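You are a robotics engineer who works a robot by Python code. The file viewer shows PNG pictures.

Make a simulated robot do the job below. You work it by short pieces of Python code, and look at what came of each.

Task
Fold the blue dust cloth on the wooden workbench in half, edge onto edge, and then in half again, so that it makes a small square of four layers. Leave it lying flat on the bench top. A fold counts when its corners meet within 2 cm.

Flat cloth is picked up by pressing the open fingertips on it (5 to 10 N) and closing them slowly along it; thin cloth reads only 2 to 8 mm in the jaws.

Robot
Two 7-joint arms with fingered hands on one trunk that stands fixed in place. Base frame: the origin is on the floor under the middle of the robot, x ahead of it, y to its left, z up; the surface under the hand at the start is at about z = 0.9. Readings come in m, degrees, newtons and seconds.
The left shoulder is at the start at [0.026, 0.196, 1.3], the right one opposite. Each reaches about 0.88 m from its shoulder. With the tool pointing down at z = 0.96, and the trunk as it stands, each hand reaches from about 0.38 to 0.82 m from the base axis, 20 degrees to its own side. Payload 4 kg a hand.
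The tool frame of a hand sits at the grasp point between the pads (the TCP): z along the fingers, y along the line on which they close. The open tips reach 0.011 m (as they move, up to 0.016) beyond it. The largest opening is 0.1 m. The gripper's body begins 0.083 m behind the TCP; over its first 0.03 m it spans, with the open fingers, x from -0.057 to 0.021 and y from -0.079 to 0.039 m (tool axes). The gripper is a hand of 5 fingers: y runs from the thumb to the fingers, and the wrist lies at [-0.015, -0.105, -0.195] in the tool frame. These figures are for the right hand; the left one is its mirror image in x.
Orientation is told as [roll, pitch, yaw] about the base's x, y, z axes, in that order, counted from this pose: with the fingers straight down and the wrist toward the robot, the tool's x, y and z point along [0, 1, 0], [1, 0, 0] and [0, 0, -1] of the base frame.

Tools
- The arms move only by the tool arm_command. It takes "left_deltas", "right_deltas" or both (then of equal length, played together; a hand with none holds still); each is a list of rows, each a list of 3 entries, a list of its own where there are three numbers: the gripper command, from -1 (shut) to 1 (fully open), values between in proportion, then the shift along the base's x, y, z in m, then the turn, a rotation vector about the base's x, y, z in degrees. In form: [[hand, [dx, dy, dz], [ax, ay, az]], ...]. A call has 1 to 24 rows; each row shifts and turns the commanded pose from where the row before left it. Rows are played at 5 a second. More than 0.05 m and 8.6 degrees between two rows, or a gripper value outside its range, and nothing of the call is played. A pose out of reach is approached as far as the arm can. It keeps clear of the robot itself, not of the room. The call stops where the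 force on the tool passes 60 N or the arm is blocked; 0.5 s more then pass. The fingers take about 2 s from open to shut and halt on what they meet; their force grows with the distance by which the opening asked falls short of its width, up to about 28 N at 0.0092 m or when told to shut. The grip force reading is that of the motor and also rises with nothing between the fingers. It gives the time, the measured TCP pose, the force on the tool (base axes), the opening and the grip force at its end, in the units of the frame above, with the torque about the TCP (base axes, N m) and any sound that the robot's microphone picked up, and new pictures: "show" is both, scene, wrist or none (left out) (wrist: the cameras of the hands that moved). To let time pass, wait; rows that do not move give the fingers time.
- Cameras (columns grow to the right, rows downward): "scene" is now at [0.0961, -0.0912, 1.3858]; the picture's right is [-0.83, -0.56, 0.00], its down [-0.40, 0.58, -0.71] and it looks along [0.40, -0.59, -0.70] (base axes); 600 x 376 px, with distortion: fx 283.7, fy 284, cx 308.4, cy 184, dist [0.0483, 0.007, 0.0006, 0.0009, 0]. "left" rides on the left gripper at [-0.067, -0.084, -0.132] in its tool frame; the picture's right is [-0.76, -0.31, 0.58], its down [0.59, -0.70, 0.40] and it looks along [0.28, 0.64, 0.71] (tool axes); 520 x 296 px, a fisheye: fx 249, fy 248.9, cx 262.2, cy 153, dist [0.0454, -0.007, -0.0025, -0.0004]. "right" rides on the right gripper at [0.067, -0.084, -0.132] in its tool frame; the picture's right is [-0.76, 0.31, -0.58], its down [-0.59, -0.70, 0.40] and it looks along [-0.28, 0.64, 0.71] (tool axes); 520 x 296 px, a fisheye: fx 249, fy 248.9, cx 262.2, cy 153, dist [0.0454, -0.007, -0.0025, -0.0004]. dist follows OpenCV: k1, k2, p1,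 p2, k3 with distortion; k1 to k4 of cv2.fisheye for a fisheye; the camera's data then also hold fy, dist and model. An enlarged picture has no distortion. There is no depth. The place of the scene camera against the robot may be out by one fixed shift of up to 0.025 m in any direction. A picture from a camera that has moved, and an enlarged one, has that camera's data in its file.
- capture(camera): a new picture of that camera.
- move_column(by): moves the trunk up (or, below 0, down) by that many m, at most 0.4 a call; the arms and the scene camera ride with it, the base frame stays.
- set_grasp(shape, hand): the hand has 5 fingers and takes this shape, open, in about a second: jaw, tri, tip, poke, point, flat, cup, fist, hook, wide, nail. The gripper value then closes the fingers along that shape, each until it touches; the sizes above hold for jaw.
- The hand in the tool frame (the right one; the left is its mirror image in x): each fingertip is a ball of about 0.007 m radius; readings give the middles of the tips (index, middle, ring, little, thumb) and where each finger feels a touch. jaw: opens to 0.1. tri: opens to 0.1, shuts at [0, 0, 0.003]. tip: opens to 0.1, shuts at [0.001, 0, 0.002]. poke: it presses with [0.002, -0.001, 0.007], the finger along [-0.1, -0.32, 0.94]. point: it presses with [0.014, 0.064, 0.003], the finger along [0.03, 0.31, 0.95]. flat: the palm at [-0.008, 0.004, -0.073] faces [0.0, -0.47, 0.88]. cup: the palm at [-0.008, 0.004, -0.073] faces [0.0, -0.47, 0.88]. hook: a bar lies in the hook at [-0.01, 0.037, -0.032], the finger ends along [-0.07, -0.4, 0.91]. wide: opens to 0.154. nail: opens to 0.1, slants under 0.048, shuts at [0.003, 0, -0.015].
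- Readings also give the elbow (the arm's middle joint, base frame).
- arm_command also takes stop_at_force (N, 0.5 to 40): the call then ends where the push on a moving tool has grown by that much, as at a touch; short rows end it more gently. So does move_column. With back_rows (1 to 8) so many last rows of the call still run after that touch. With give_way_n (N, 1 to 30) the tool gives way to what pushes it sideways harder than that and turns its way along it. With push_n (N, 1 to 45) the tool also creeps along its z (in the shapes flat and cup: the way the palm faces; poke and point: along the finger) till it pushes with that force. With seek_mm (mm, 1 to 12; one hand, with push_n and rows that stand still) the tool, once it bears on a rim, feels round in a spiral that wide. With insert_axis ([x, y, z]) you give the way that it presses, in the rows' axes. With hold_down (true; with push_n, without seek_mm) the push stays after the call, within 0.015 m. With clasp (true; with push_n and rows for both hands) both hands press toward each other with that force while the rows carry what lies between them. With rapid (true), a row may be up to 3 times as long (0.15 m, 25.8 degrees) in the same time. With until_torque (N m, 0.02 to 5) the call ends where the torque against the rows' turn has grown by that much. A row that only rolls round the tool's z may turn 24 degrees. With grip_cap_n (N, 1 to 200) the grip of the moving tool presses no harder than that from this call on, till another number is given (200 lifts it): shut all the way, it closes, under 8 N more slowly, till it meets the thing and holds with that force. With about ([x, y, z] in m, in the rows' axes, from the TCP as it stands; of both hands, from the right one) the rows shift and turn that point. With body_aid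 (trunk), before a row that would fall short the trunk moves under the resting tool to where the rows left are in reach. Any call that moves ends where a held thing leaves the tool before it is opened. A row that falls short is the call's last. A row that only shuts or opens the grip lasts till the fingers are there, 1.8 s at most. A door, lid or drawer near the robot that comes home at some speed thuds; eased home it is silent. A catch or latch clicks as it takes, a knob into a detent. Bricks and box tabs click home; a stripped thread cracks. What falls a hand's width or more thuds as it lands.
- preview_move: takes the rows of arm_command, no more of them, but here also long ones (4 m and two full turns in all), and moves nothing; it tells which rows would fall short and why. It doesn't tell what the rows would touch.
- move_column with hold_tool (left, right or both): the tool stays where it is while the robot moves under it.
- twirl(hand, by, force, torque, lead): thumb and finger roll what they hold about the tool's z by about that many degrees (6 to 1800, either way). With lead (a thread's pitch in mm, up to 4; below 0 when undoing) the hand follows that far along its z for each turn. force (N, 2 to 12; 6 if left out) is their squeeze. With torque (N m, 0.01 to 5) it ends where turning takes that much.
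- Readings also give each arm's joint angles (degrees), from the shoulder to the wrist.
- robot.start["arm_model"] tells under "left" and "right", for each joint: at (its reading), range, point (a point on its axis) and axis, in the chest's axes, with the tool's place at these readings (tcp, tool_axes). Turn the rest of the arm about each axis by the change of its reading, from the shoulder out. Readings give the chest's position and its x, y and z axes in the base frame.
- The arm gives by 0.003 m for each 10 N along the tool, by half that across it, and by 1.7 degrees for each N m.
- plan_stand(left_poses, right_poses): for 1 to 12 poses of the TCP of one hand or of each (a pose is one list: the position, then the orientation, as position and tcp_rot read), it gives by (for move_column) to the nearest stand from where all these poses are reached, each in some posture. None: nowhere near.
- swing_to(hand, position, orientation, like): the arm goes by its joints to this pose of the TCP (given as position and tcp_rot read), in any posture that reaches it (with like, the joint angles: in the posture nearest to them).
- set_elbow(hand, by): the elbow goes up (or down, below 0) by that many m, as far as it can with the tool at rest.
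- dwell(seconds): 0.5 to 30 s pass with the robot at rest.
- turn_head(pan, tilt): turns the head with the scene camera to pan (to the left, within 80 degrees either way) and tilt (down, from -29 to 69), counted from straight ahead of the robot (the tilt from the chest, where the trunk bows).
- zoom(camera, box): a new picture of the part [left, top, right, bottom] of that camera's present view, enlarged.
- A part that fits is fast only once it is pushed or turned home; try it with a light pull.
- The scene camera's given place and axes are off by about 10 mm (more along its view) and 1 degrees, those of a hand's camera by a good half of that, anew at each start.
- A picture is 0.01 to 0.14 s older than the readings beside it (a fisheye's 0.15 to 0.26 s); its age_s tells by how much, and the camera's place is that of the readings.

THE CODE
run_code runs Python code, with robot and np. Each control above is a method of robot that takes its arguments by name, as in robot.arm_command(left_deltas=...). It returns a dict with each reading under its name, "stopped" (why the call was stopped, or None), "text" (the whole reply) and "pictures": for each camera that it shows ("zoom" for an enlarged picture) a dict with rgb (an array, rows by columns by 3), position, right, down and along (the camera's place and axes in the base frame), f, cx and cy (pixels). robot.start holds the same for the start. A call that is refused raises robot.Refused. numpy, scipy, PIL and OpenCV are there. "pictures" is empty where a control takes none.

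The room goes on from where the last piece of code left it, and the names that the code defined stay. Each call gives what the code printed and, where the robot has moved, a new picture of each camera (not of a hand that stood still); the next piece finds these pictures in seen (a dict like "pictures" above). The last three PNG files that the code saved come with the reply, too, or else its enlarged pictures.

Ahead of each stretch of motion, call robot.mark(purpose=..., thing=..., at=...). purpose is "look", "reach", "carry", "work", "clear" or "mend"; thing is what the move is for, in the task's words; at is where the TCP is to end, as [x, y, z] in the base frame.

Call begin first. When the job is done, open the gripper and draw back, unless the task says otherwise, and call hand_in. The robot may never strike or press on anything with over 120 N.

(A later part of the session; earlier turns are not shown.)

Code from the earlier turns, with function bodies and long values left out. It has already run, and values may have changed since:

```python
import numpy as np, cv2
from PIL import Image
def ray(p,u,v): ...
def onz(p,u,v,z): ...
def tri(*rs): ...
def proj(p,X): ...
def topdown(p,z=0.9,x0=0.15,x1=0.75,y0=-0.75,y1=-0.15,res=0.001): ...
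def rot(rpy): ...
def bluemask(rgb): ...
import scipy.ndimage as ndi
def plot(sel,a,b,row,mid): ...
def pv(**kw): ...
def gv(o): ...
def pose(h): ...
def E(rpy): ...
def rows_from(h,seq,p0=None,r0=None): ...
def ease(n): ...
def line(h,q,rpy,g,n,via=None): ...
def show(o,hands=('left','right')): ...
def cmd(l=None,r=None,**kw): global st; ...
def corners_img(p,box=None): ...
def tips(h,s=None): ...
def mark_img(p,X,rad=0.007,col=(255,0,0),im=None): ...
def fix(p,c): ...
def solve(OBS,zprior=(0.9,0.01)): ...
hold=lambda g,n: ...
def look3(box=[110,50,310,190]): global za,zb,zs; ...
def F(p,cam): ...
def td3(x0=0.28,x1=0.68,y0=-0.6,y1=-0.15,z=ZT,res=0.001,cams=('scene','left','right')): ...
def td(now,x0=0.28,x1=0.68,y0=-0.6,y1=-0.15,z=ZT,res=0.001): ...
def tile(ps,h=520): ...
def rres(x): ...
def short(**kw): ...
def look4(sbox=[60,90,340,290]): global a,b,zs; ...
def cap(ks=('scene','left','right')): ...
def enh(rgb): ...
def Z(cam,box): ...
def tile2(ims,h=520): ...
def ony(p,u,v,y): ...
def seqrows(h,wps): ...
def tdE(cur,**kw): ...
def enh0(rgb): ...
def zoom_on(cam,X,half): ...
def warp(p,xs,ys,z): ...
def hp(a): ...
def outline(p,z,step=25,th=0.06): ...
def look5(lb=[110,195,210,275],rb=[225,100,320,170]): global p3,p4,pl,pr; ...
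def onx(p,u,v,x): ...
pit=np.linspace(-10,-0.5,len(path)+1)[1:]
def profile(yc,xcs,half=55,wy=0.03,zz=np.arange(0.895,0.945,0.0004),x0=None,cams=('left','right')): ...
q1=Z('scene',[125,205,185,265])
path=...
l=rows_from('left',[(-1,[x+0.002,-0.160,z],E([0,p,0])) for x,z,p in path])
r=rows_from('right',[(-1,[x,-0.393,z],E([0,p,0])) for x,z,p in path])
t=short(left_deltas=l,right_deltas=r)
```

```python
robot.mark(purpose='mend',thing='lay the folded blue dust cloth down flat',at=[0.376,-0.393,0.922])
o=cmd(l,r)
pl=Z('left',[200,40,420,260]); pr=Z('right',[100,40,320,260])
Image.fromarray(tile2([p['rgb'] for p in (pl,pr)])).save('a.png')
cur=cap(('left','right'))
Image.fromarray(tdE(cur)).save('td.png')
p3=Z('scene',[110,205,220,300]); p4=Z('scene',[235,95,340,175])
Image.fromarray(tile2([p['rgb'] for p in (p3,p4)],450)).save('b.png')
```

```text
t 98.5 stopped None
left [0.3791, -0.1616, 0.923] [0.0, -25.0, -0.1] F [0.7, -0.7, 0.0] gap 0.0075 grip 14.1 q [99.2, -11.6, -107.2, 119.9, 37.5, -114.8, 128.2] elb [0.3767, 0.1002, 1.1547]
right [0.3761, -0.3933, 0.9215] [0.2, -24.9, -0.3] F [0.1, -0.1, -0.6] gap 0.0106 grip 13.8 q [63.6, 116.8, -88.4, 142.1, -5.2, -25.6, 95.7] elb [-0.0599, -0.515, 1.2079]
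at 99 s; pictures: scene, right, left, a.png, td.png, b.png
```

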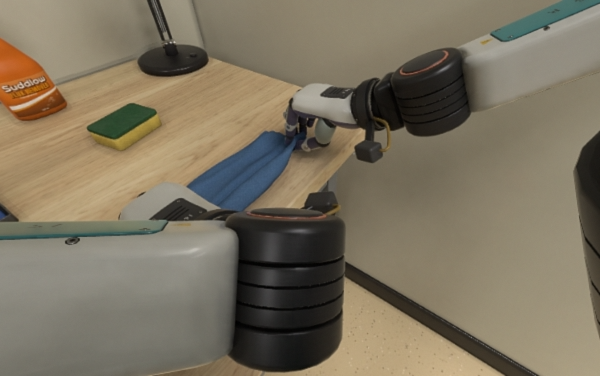

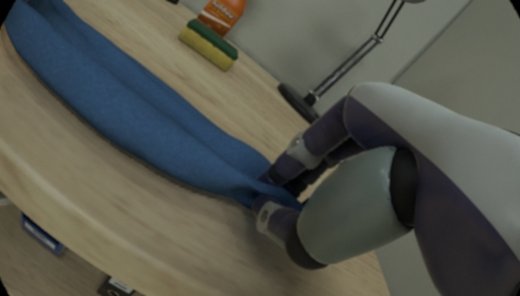

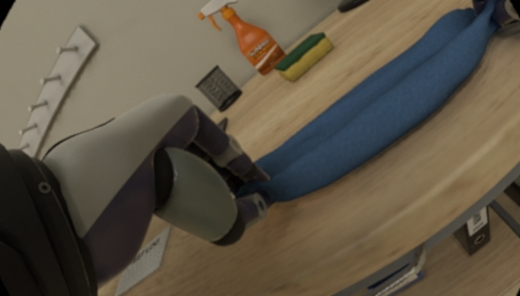

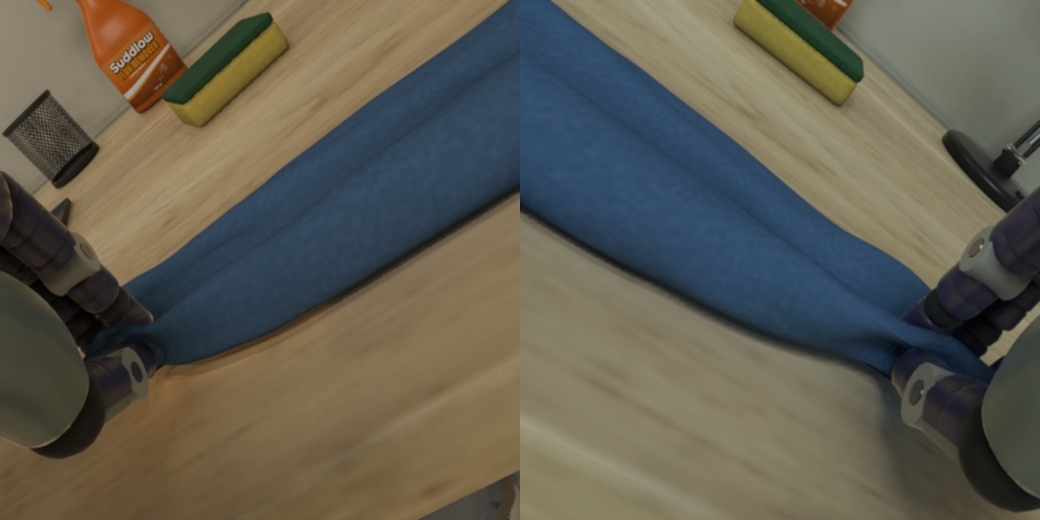

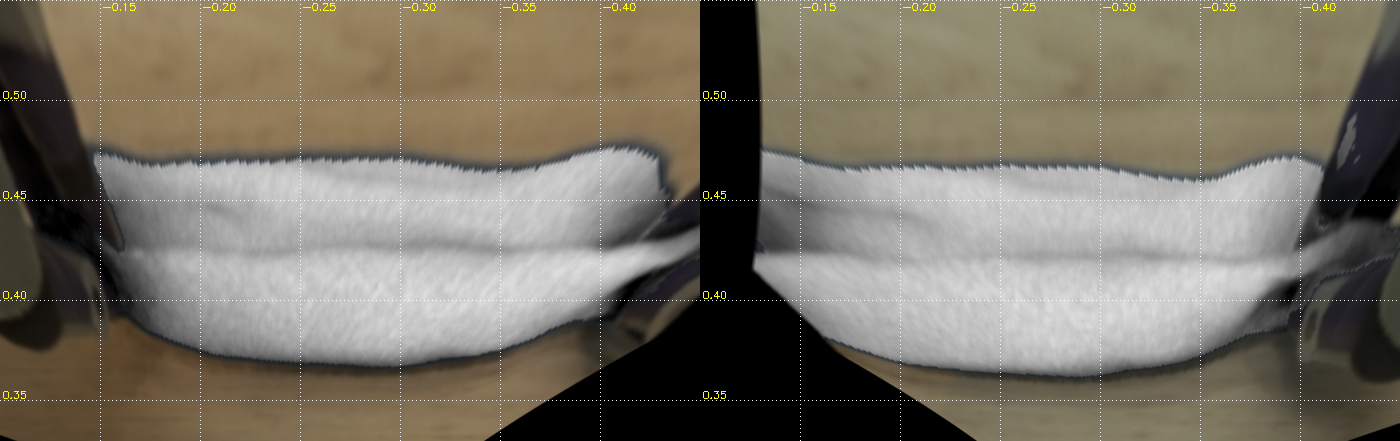

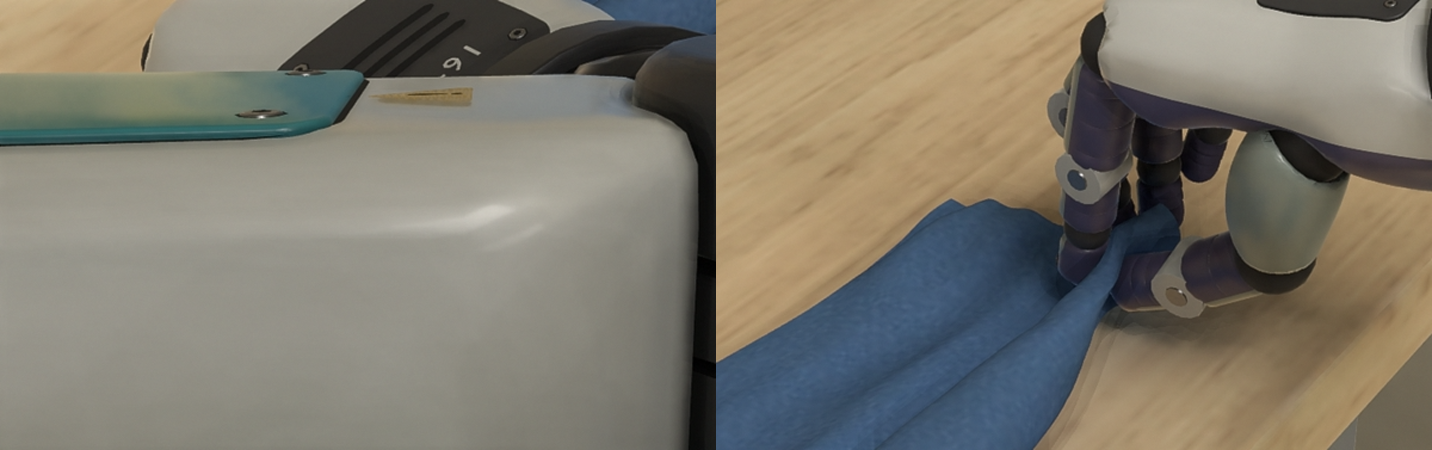

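```python
path=[(0.375,0.924,-18),(0.374,0.925,-11),(0.373,0.925,-4),(0.374,0.922,0),(0.376,0.916,-0.5)]
l=rows_from('left',[(-1,[x+0.002,-0.160,z],E([0,p,0])) for x,z,p in path])
r=rows_from('right',[(-1,[x,-0.393,z],E([0,p,0])) for x,z,p in path])
o=cmd(l,r)
print(o['left_wrist_torque'],o['right_wrist_torque'],tips('left'),tips('right'))
pl=Z('left',[200,80,400,280]); pr=Z('right',[120,80,320,280])
Image.fromarray(tile2([p['rgb'] for p in (pl,pr)])).save('a.png')
p3=Z('scene',[130,215,220,295]); p4=Z('scene',[235,100,340,180])
Image.fromarray(tile2([p['rgb'] for p in (p3,p4)],450)).save('b.png')
Image.fromarray(np.vstack([profile(y,[0.375,0.415,0.455],wy=0.02) for y in (-0.26,-0.30)])).save('e1.png')
```

```text
t 100.1 stopped None
left [0.3771, -0.1596, 0.9171] [-0.1, -0.6, -0.1] F [-1.1, -1.1, 0.6] gap 0.0081 grip 14.1 q [93.2, -2.4, -93.5, 115.0, 52.4, -104.4, 113.7] elb [0.3902, 0.156, 1.1214]
right [0.3769, -0.3932, 0.9171] [0.1, -0.7, 0.1] F [-0.5, 0.2, -0.2] gap 0.0102 grip 13.9 q [13.5, 125.4, -38.6, 135.5, 46.1, -20.0, 73.5] elb [0.0451, -0.4857, 1.3233]
[-0.03, -0.01, 0.02] [-0.02, -0.05, 0.0] [[ 0.3879 -0.1647  0.9145]
 [ 0.3862 -0.1496  0.914 ]
 [ 0.3834 -0.1307  0.9166]
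 [ 0.3855 -0.1171  0.9287]
 [ 0.3727 -0.1606  0.9165]] [[ 0.3891 -0.3884  0.9145]
 [ 0.3875 -0.4038  0.9149]
 [ 0.3837 -0.4205  0.9179]
 [ 0.3857 -0.436   0.9291]
 [ 0.3724 -0.3925  0.9177]]
at 100 s; pictures: scene, right, left, a.png, b.png, e1.png
```

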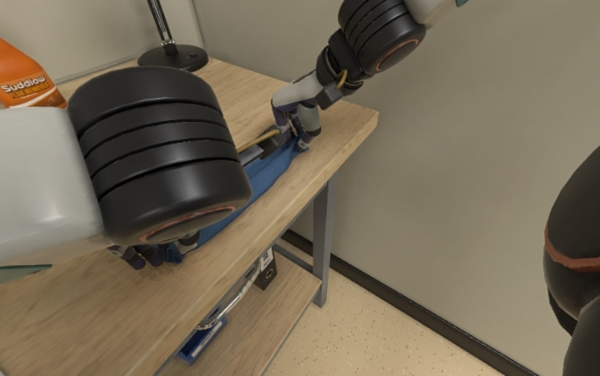

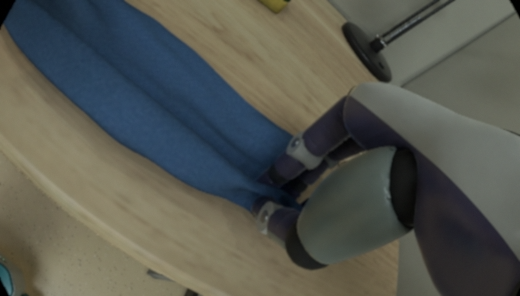

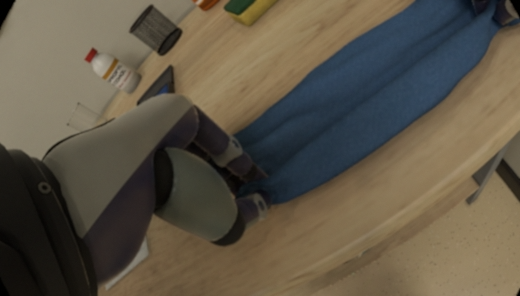

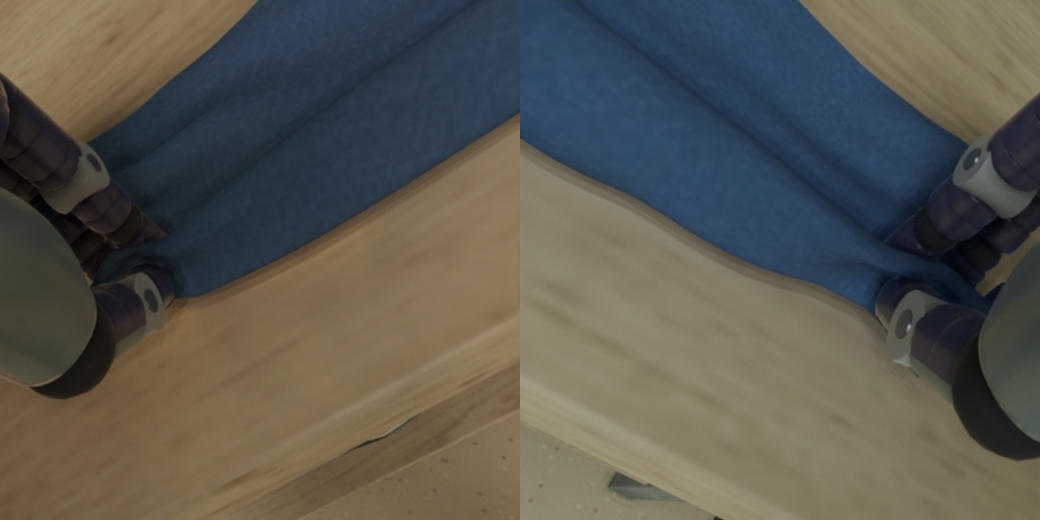

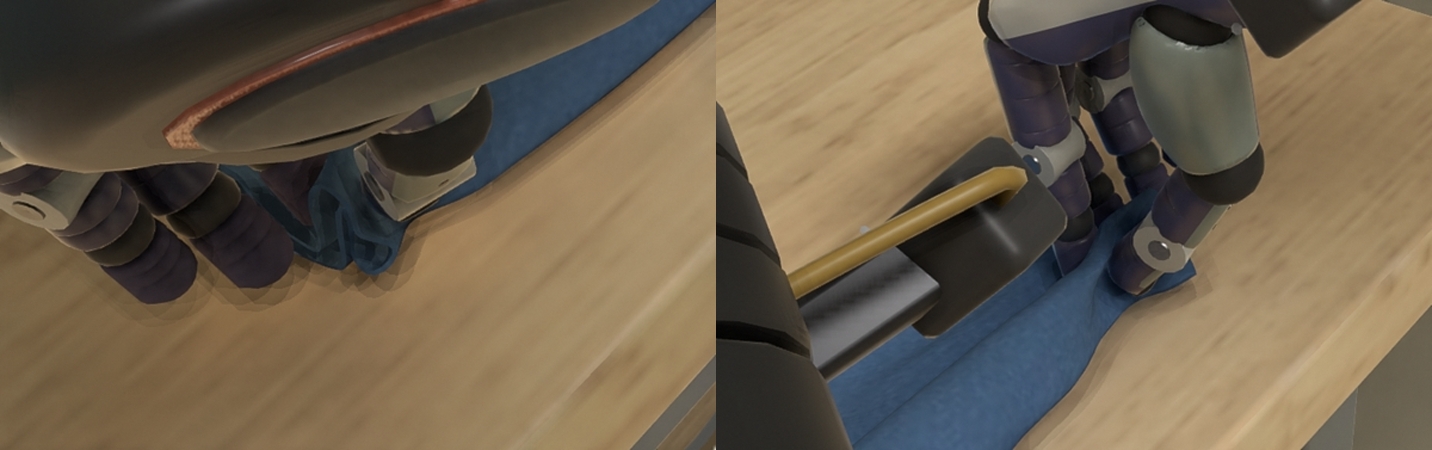

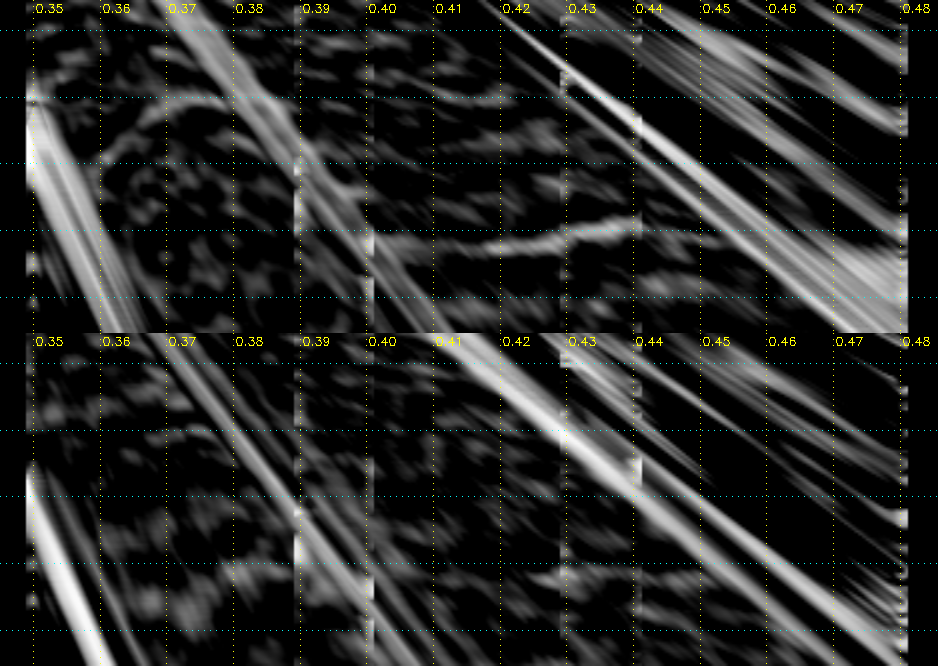

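```python
o=cmd([[-1,[0,0,-0.003],[0,-0.3,0]]]+hold(-1,3),[[-1,[0,0,-0.003],[0,-0.6,0]]]+hold(-1,3),push_n=8)
print(o['left_wrist_torque'],o['right_wrist_torque'],tips('left'),tips('right'))
if min(o['left_contact_force'][2],o['right_contact_force'][2])>4:
    ops=[0.012,0.016,0.020,0.024,0.028]
    l=[[gv(a),[0.0024,0,0],[0,0,0]] for a in ops]
    o=cmd(l,[list(x) for x in l],push_n=8)
    print(o['left_wrist_torque'],o['right_wrist_torque'],tips('left'),tips('right'))
look5([130,215,220,295],[235,100,340,180])
```

```text
t 101.2 stopped None
left [0.3788, -0.1584, 0.9114] [-0.1, -1.2, -0.1] F [-0.1, -0.9, 7.5] gap 0.0084 grip 13.4 q [92.8, -2.7, -94.3, 114.9, 51.4, -104.5, 114.0] elb [0.3881, 0.1528, 1.1228]
right [0.3763, -0.3934, 0.9116] [-0.1, -1.2, 0.2] F [0.3, 1.1, 7.9] gap 0.0103 grip 13.4 q [14.5, 123.5, -39.5, 135.4, 44.2, -21.2, 73.6] elb [0.0459, -0.4936, 1.3148]
[0.05, -0.08, 0.03] [-0.07, -0.05, 0.03] [[ 0.3896 -0.1635  0.9089]
 [ 0.3878 -0.1489  0.9096]
 [ 0.3851 -0.1295  0.911 ]
 [ 0.387  -0.1159  0.9231]
 [ 0.3744 -0.1594  0.9107]] [[ 0.3885 -0.3886  0.909 ]
 [ 0.3852 -0.4037  0.9099]
 [ 0.3832 -0.4207  0.9126]
 [ 0.3851 -0.4361  0.9239]
 [ 0.3718 -0.3927  0.9122]]
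t 102.7 stopped None
left [0.3904, -0.1594, 0.9128] [0.0, -1.1, 0.0] F [1.1, 0.1, 9.1] gap 0.0344 grip 6.1 q [93.0, -1.9, -94.1, 113.4, 51.3, -103.2, 112.2] elb [0.3884, 0.1557, 1.1216]
right [0.3883, -0.3935, 0.9138] [-0.2, -1.1, 0.2] F [1.2, -0.4, 11.4] gap 0.0298 grip 0.0 q [11.3, 123.2, -35.7, 133.7, 46.6, -21.2, 72.7] elb [0.0555, -0.4908, 1.316]
[0.01, 0.05, 0.03] [-0.03, 0.13, 0.0] [[ 0.4121 -0.1656  0.9091]
 [ 0.415  -0.1485  0.9093]
 [ 0.412  -0.1314  0.9117]
 [ 0.4122 -0.1165  0.9256]
 [ 0.3632 -0.1592  0.9103]] [[ 0.4095 -0.3879  0.9103]
 [ 0.4132 -0.4042  0.9105]
 [ 0.4093 -0.421   0.9134]
 [ 0.4114 -0.4371  0.9259]
 [ 0.3635 -0.394   0.9102]]
at 103 s; pictures: scene, right, left, a.png, b.png
```

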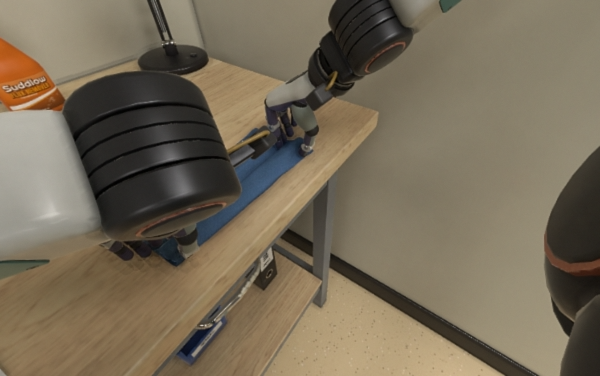

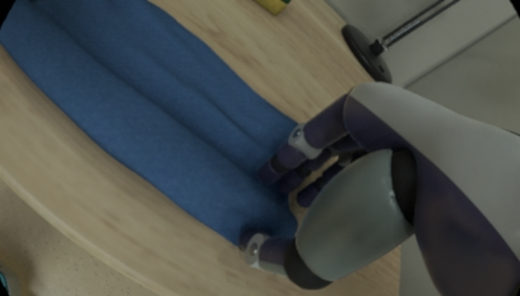

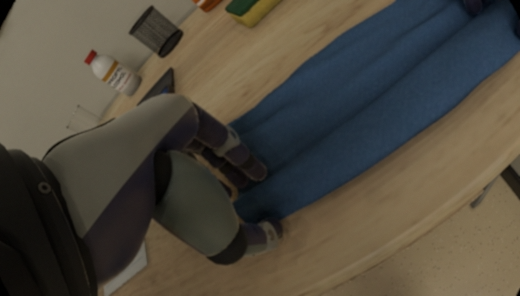

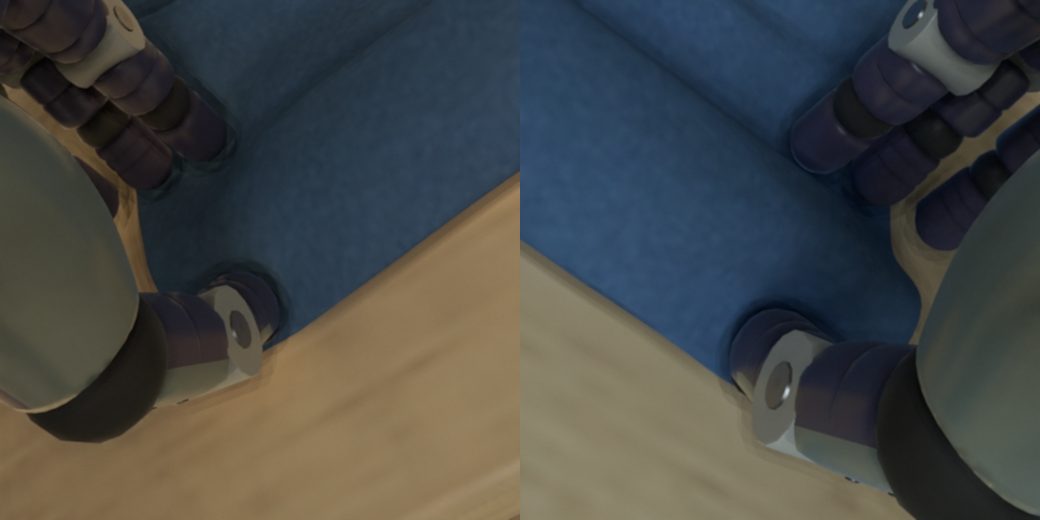

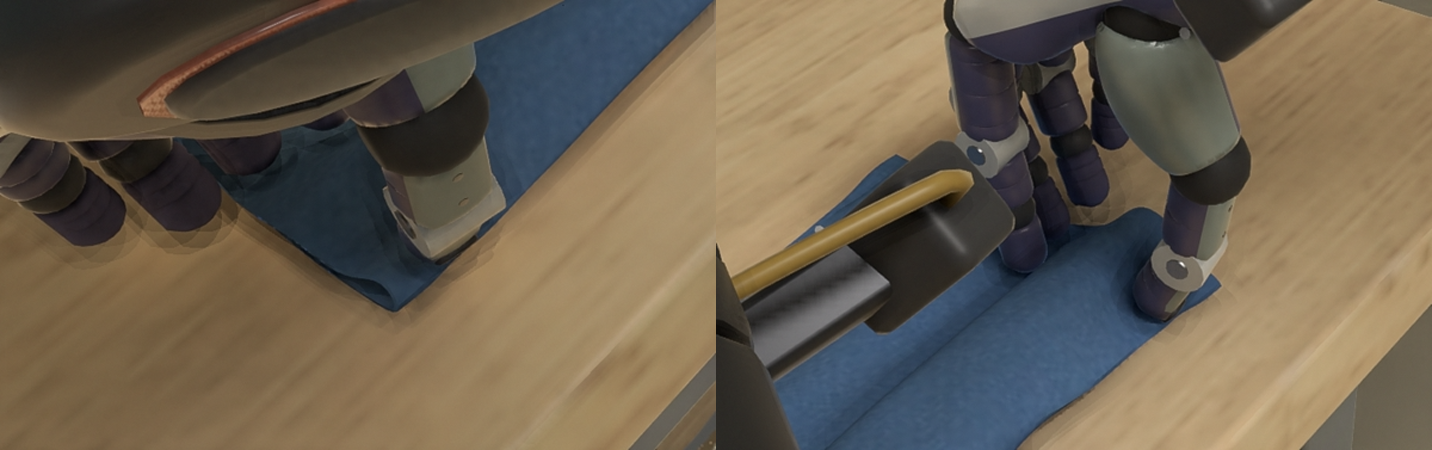

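```python
ops=[0.034,0.039,0.044,0.049,0.054]
l=[[gv(a),[0.0026,0,0],[0,0.1,0]] for a in ops]
r=[[gv(a),[0.0026,0,0],[0,0.16,0]] for a in ops]
o=cmd(l,r,push_n=7)
print(o['left_wrist_torque'],o['right_wrist_torque'],tips('left'),tips('right'))
look5([120,205,220,295],[225,95,330,175])
cur=cap(('left','right'))
Image.fromarray(tdE(cur)).save('td.png')
```

```text
t 105.4 stopped None
left [0.4032, -0.1591, 0.9118] [-0.2, -0.4, 0.0] F [-1.1, -0.2, 6.4] gap 0.0639 grip 0.1 q [92.8, -0.9, -93.7, 111.6, 51.3, -101.4, 109.9] elb [0.3877, 0.1605, 1.1215]
right [0.403, -0.3926, 0.913] [-0.3, -0.6, 0.1] F [1.8, -1.3, 8.6] gap 0.0614 grip 3.9 q [7.0, 123.2, -31.2, 131.6, 49.5, -21.2, 71.4] elb [0.0677, -0.493, 1.3145]
[0.06, -0.1, 0.01] [-0.03, 0.08, 0.0] [[ 0.4366 -0.165   0.9082]
 [ 0.44   -0.1487  0.909 ]
 [ 0.4365 -0.1308  0.9117]
 [ 0.4389 -0.117   0.9256]
 [ 0.3624 -0.1601  0.908 ]] [[ 0.4366 -0.3871  0.909 ]
 [ 0.4393 -0.4042  0.9098]
 [ 0.4369 -0.4209  0.9144]
 [ 0.4377 -0.4352  0.9265]
 [ 0.3665 -0.3923  0.911 ]]
at 107 s; pictures: scene, right, left, a.png, b.png, td.png
```

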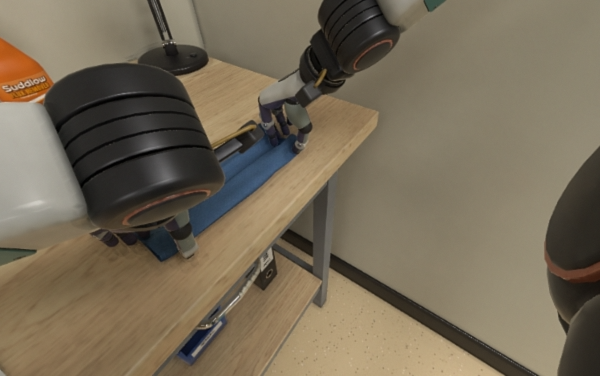

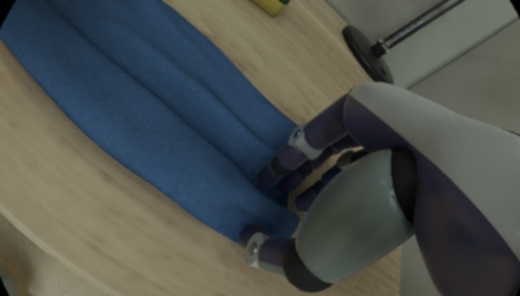

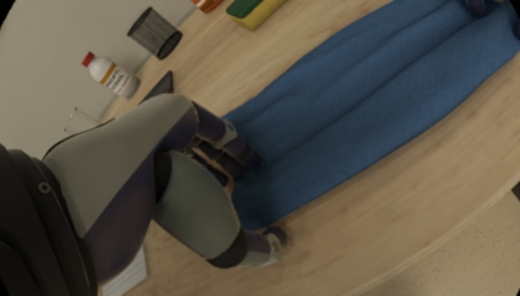

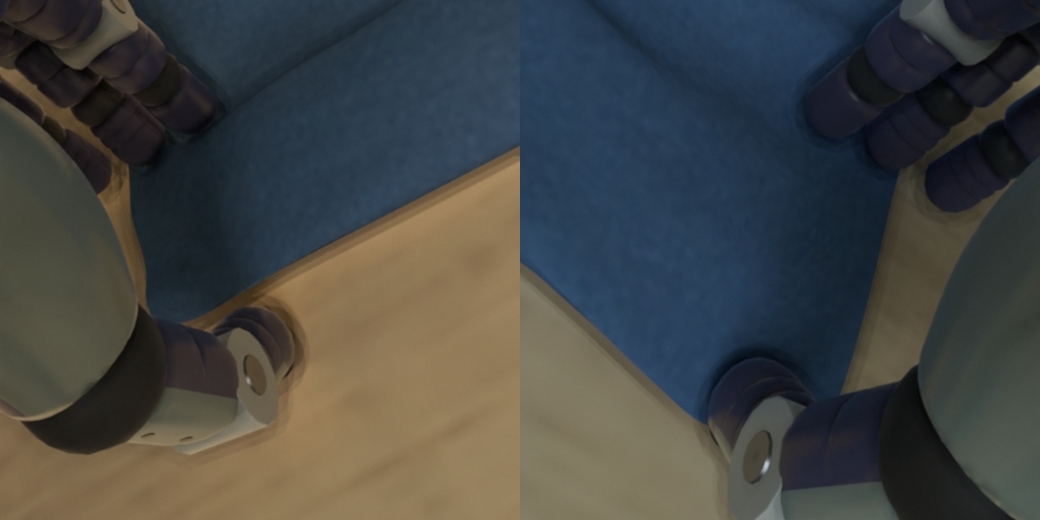

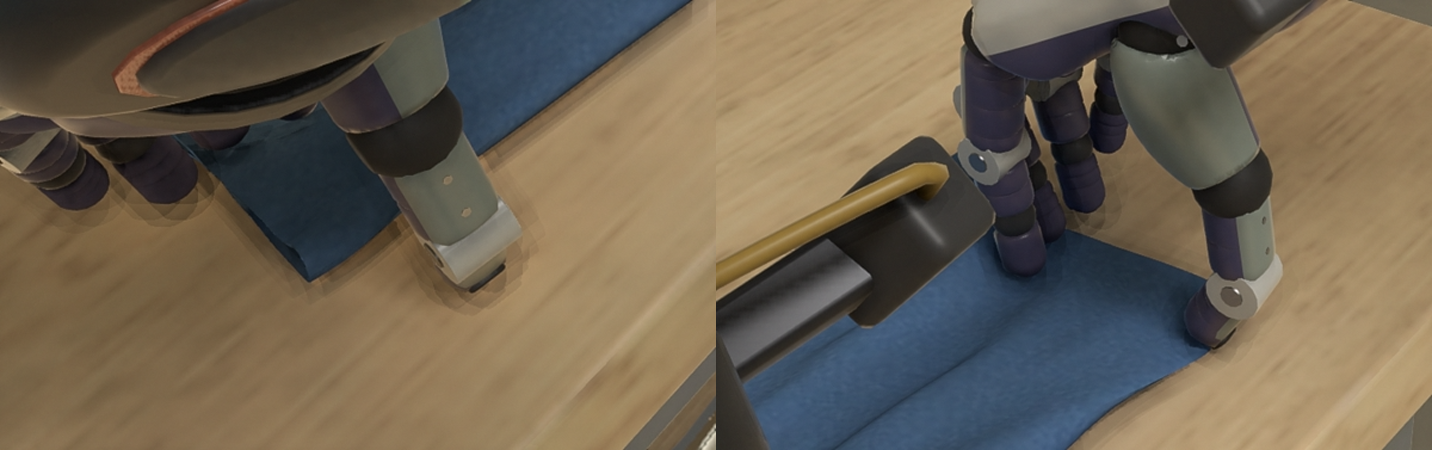

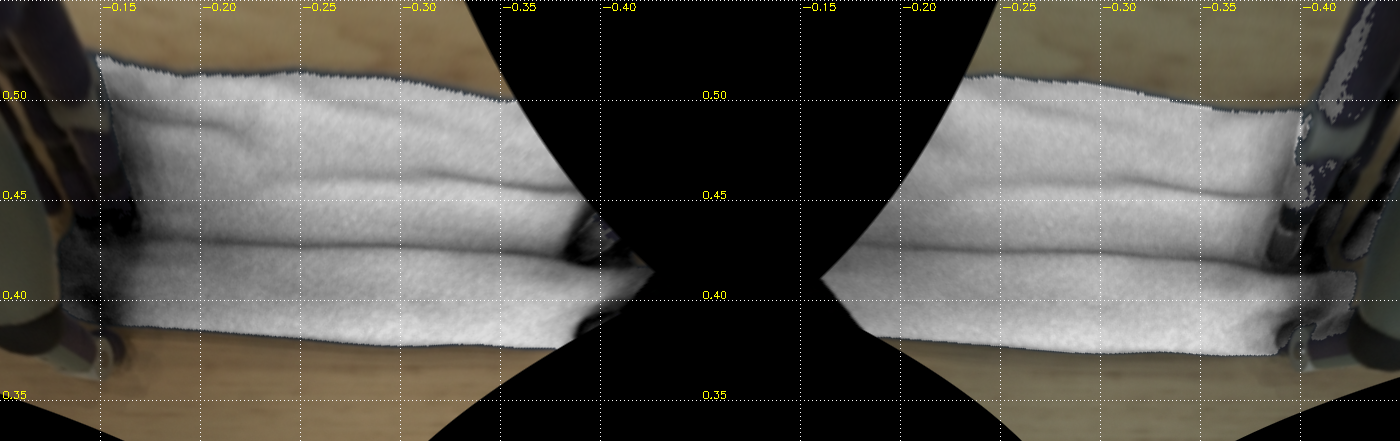

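```python
st=robot.dwell(seconds=0.5); show(st); print(tips('left'),tips('right'))
look5([120,205,220,295],[225,95,330,175])
cur=cap(('left','right'))
Image.fromarray(tdE(cur)).save('td.png')
```

```text
t 107.3 stopped None
left [0.4032, -0.1582, 0.9118] [-0.2, -0.9, 0.1] F [3.0, 0.4, 8.5] gap 0.0525 grip 0.1 q [93.0, -1.1, -93.8, 111.6, 51.0, -101.6, 110.1] elb [0.3886, 0.1584, 1.1257]
right [0.4022, -0.3934, 0.9119] [-0.2, -0.8, 0.4] F [1.7, -1.0, 6.6] gap 0.0327 grip 1.4 q [7.3, 122.8, -31.4, 131.6, 49.0, -21.4, 71.4] elb [0.0681, -0.4915, 1.3145]
[[ 0.4373 -0.1636  0.9093]
 [ 0.4361 -0.1478  0.908 ]
 [ 0.4365 -0.1298  0.912 ]
 [ 0.4382 -0.1155  0.9251]
 [ 0.3695 -0.1597  0.9081]] [[ 0.42   -0.389   0.9083]
 [ 0.4244 -0.4047  0.9092]
 [ 0.4186 -0.4214  0.9121]
 [ 0.4199 -0.4358  0.9239]
 [ 0.3761 -0.3937  0.9095]]
at 107 s; pictures: scene, a.png, b.png, td.png
```

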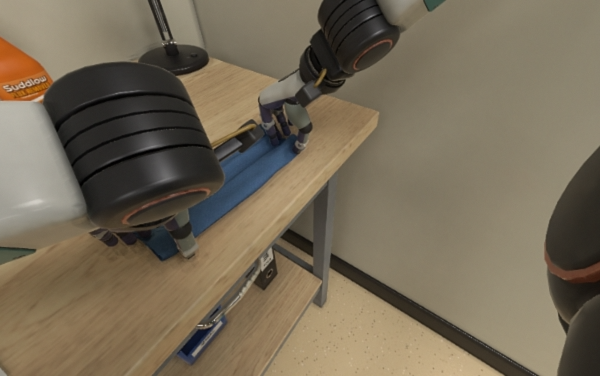

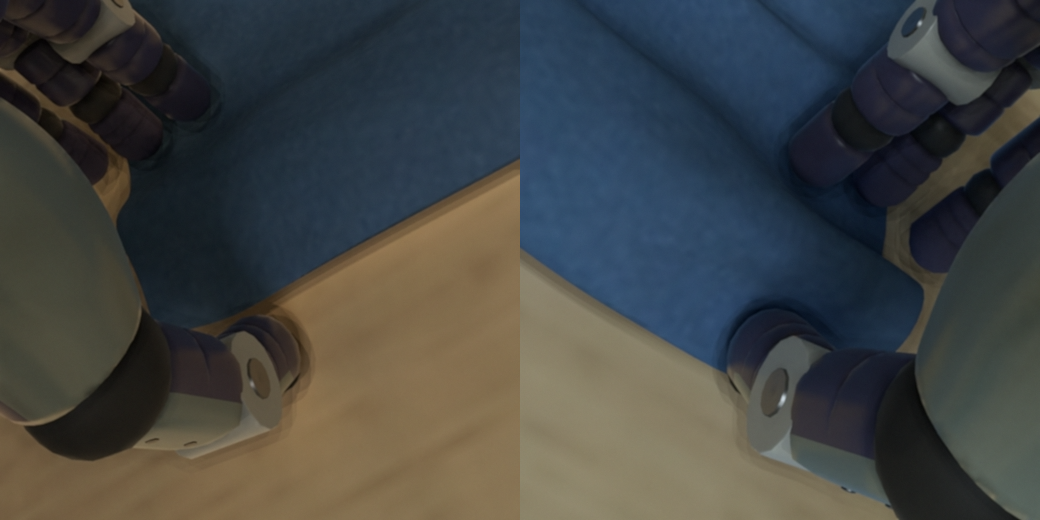

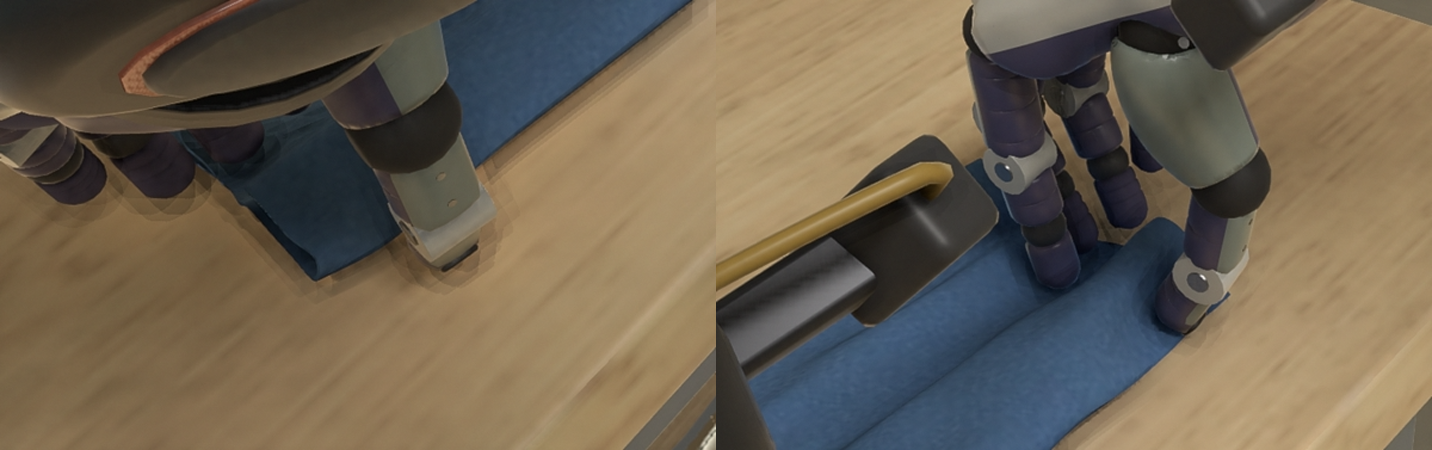

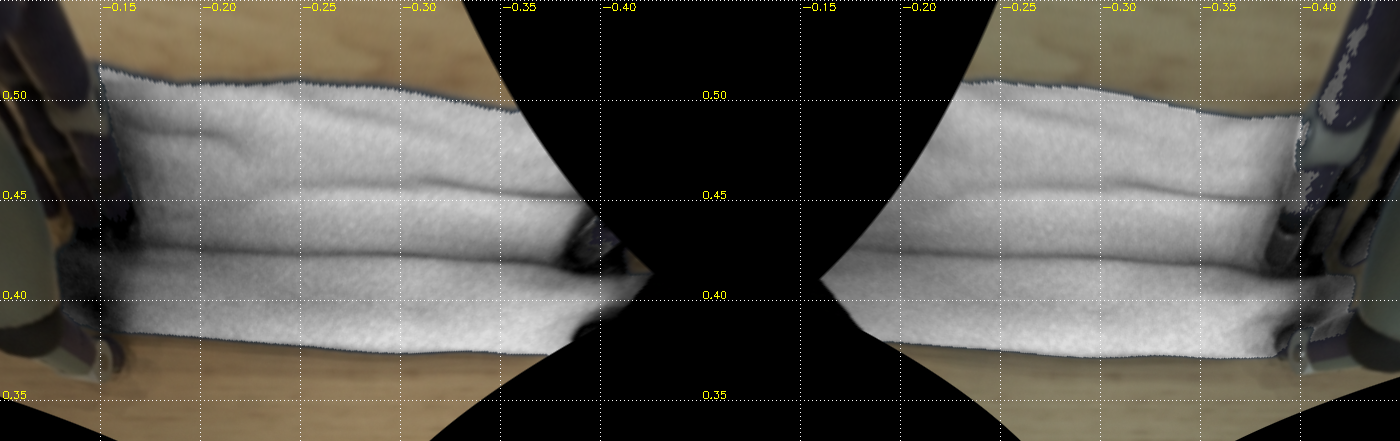

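```python
robot.mark(purpose='clear',thing='blue dust cloth',at=[0.42,-0.393,0.96])
r=[[gv(0.058),[0.003,0,0],[0,0,0]],[gv(0.062),[0.003,0,0],[0,0,0]],[gv(0.066),[0.002,0,0],[0,0,0]],[gv(0.07),[0,0,0.008],[0,0,0]],[gv(0.074),[0.004,0,0.018],[0,0,0]],[gv(0.074),[0.008,0,0.022],[0,0,0]]]
l=[[gv(0.058),[0,0,0],[0,0,0]],[gv(0.062),[0,0,0],[0,0,0]],[gv(0.066),[0,0,0.002],[0,0,0]],[gv(0.07),[0.002,0,0.008],[0,0,0]],[gv(0.074),[0.008,0,0.018],[0,0,0]],[gv(0.074),[0.012,0,0.022],[0,0,0]]]
o=cmd(l,r)
cur=cap(('left','right'))
Image.fromarray(tdE(cur)).save('td.png')
p3=Z('scene',[80,190,200,290]); p4=Z('scene',[215,100,325,180])
Image.fromarray(tile2([p['rgb'] for p in (p3,p4)],450)).save('b.png')
pl=Z('left',[220,110,406,296]); pr=Z('right',[120,110,306,296])
Image.fromarray(tile2([enh(p['rgb']) for p in (pl,pr)])).save('a.png')
```

```text
t 110.2 stopped None
left [0.4247, -0.1582, 0.9612] [-0.2, -0.8, 0.1] F [0.1, -0.2, 0.2] gap 0.0734 grip 0.0 q [99.2, 0.0, -91.1, 109.1, 57.3, -99.6, 106.8] elb [0.3906, 0.166, 1.1646]
right [0.424, -0.3943, 0.9606] [-0.1, -0.4, 0.2] F [-0.4, -0.5, 0.2] gap 0.0725 grip 0.1 q [1.3, 135.9, -26.3, 128.4, 63.2, -11.3, 68.0] elb [0.0914, -0.4447, 1.3765]
at 110 s; pictures: scene, right, left, td.png, b.png, a.png
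```

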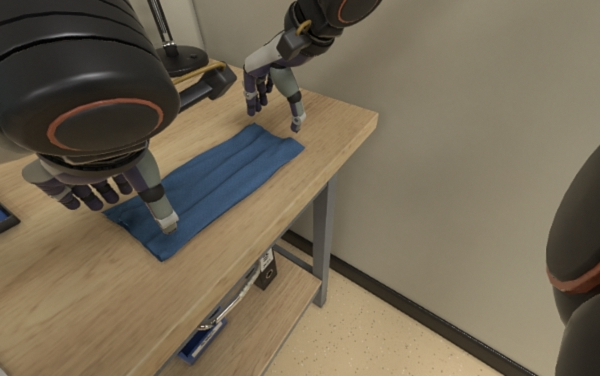

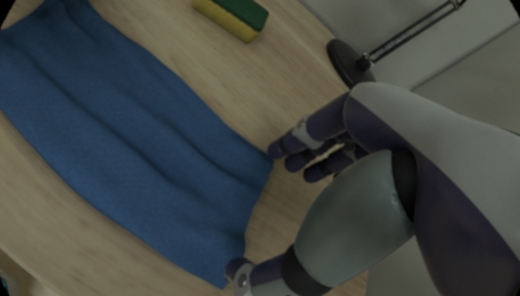

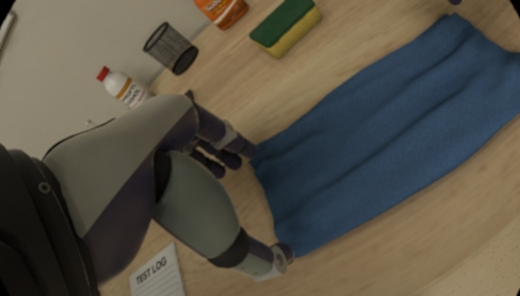

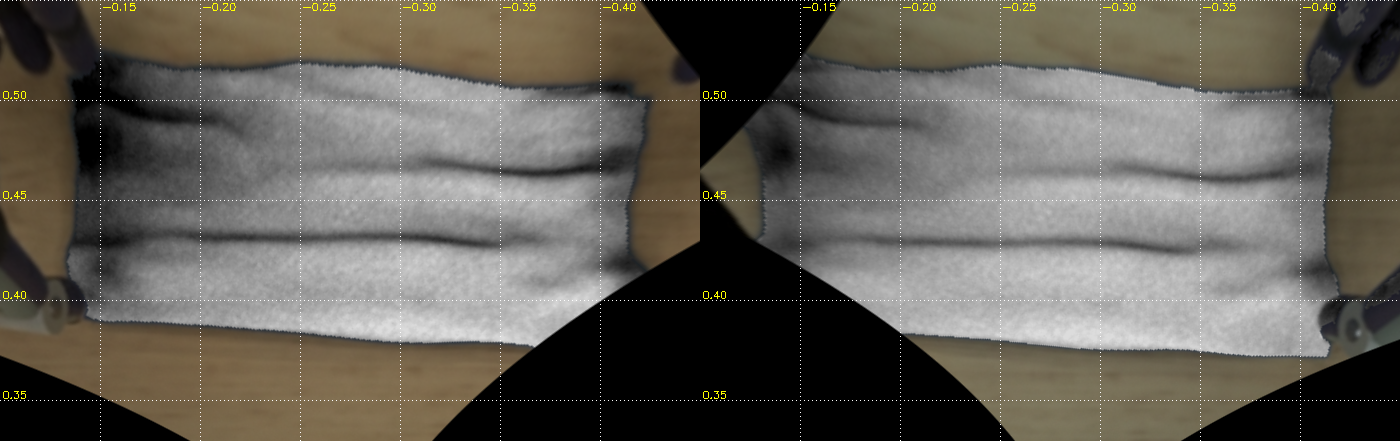

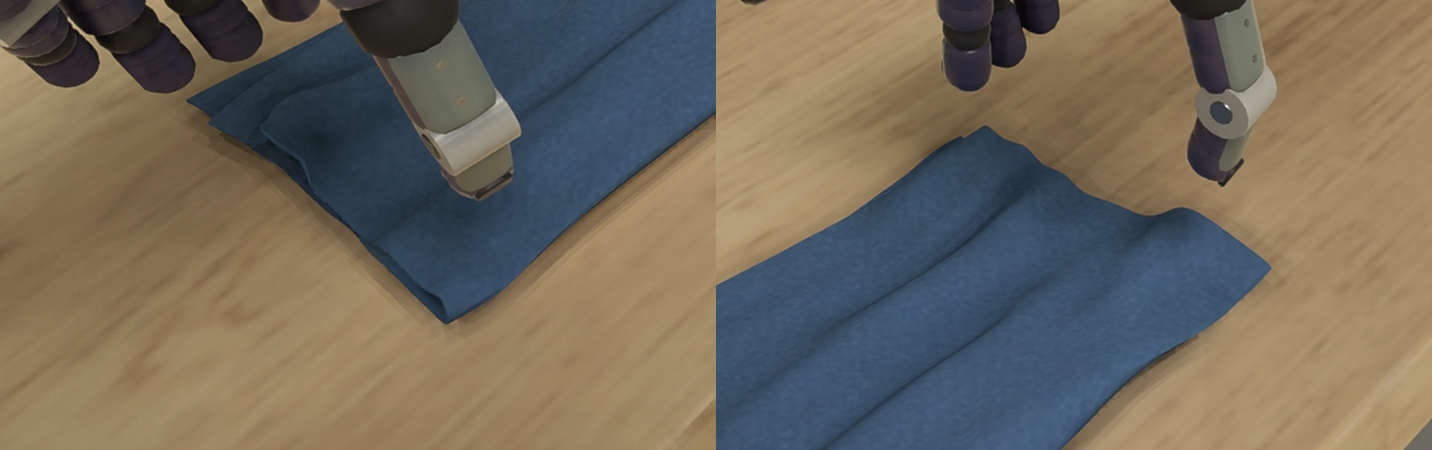

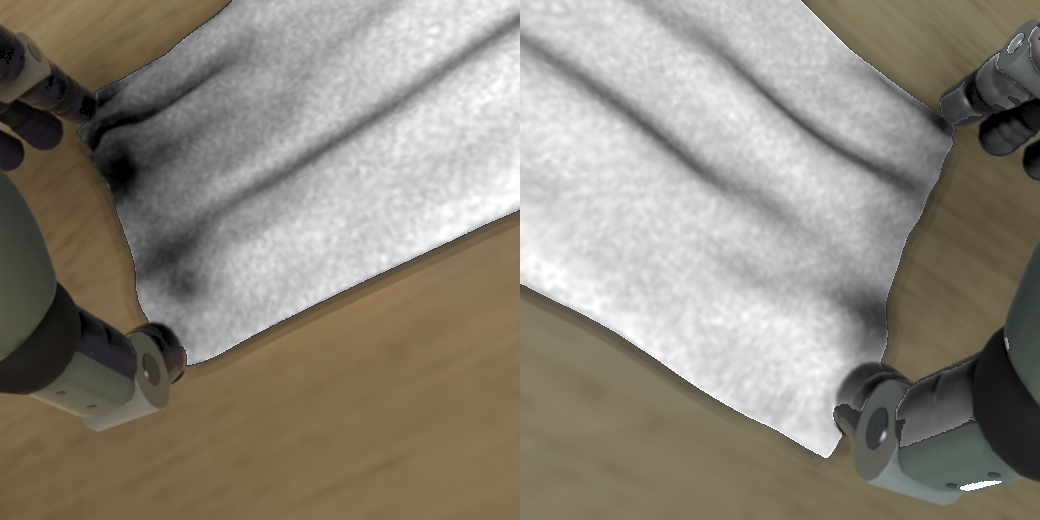

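```python
q1=Z('scene',[95,190,150,235]); q2=Z('scene',[230,112,285,152]); q3=Z('left',[420,0,490,70]); q4=Z('right',[235,130,300,195]); q5=Z('left',[228,130,288,190])
Image.fromarray(tile2([enh(p['rgb']) for p in (q1,q2)],450)).save('a.png')
Image.fromarray(tile2([enh(p['rgb']) for p in (q3,q4,q5)],520)).save('b.png')
Image.fromarray(np.vstack([profile(y,[0.40,0.445,0.49],wy=0.02,half=45,zz=np.arange(0.895,0.93,0.0004)) for y in (-0.22,-0.275,-0.33)])).save('e1.png')
```

```text
at 110 s; pictures: a.png, b.png, e1.png
```

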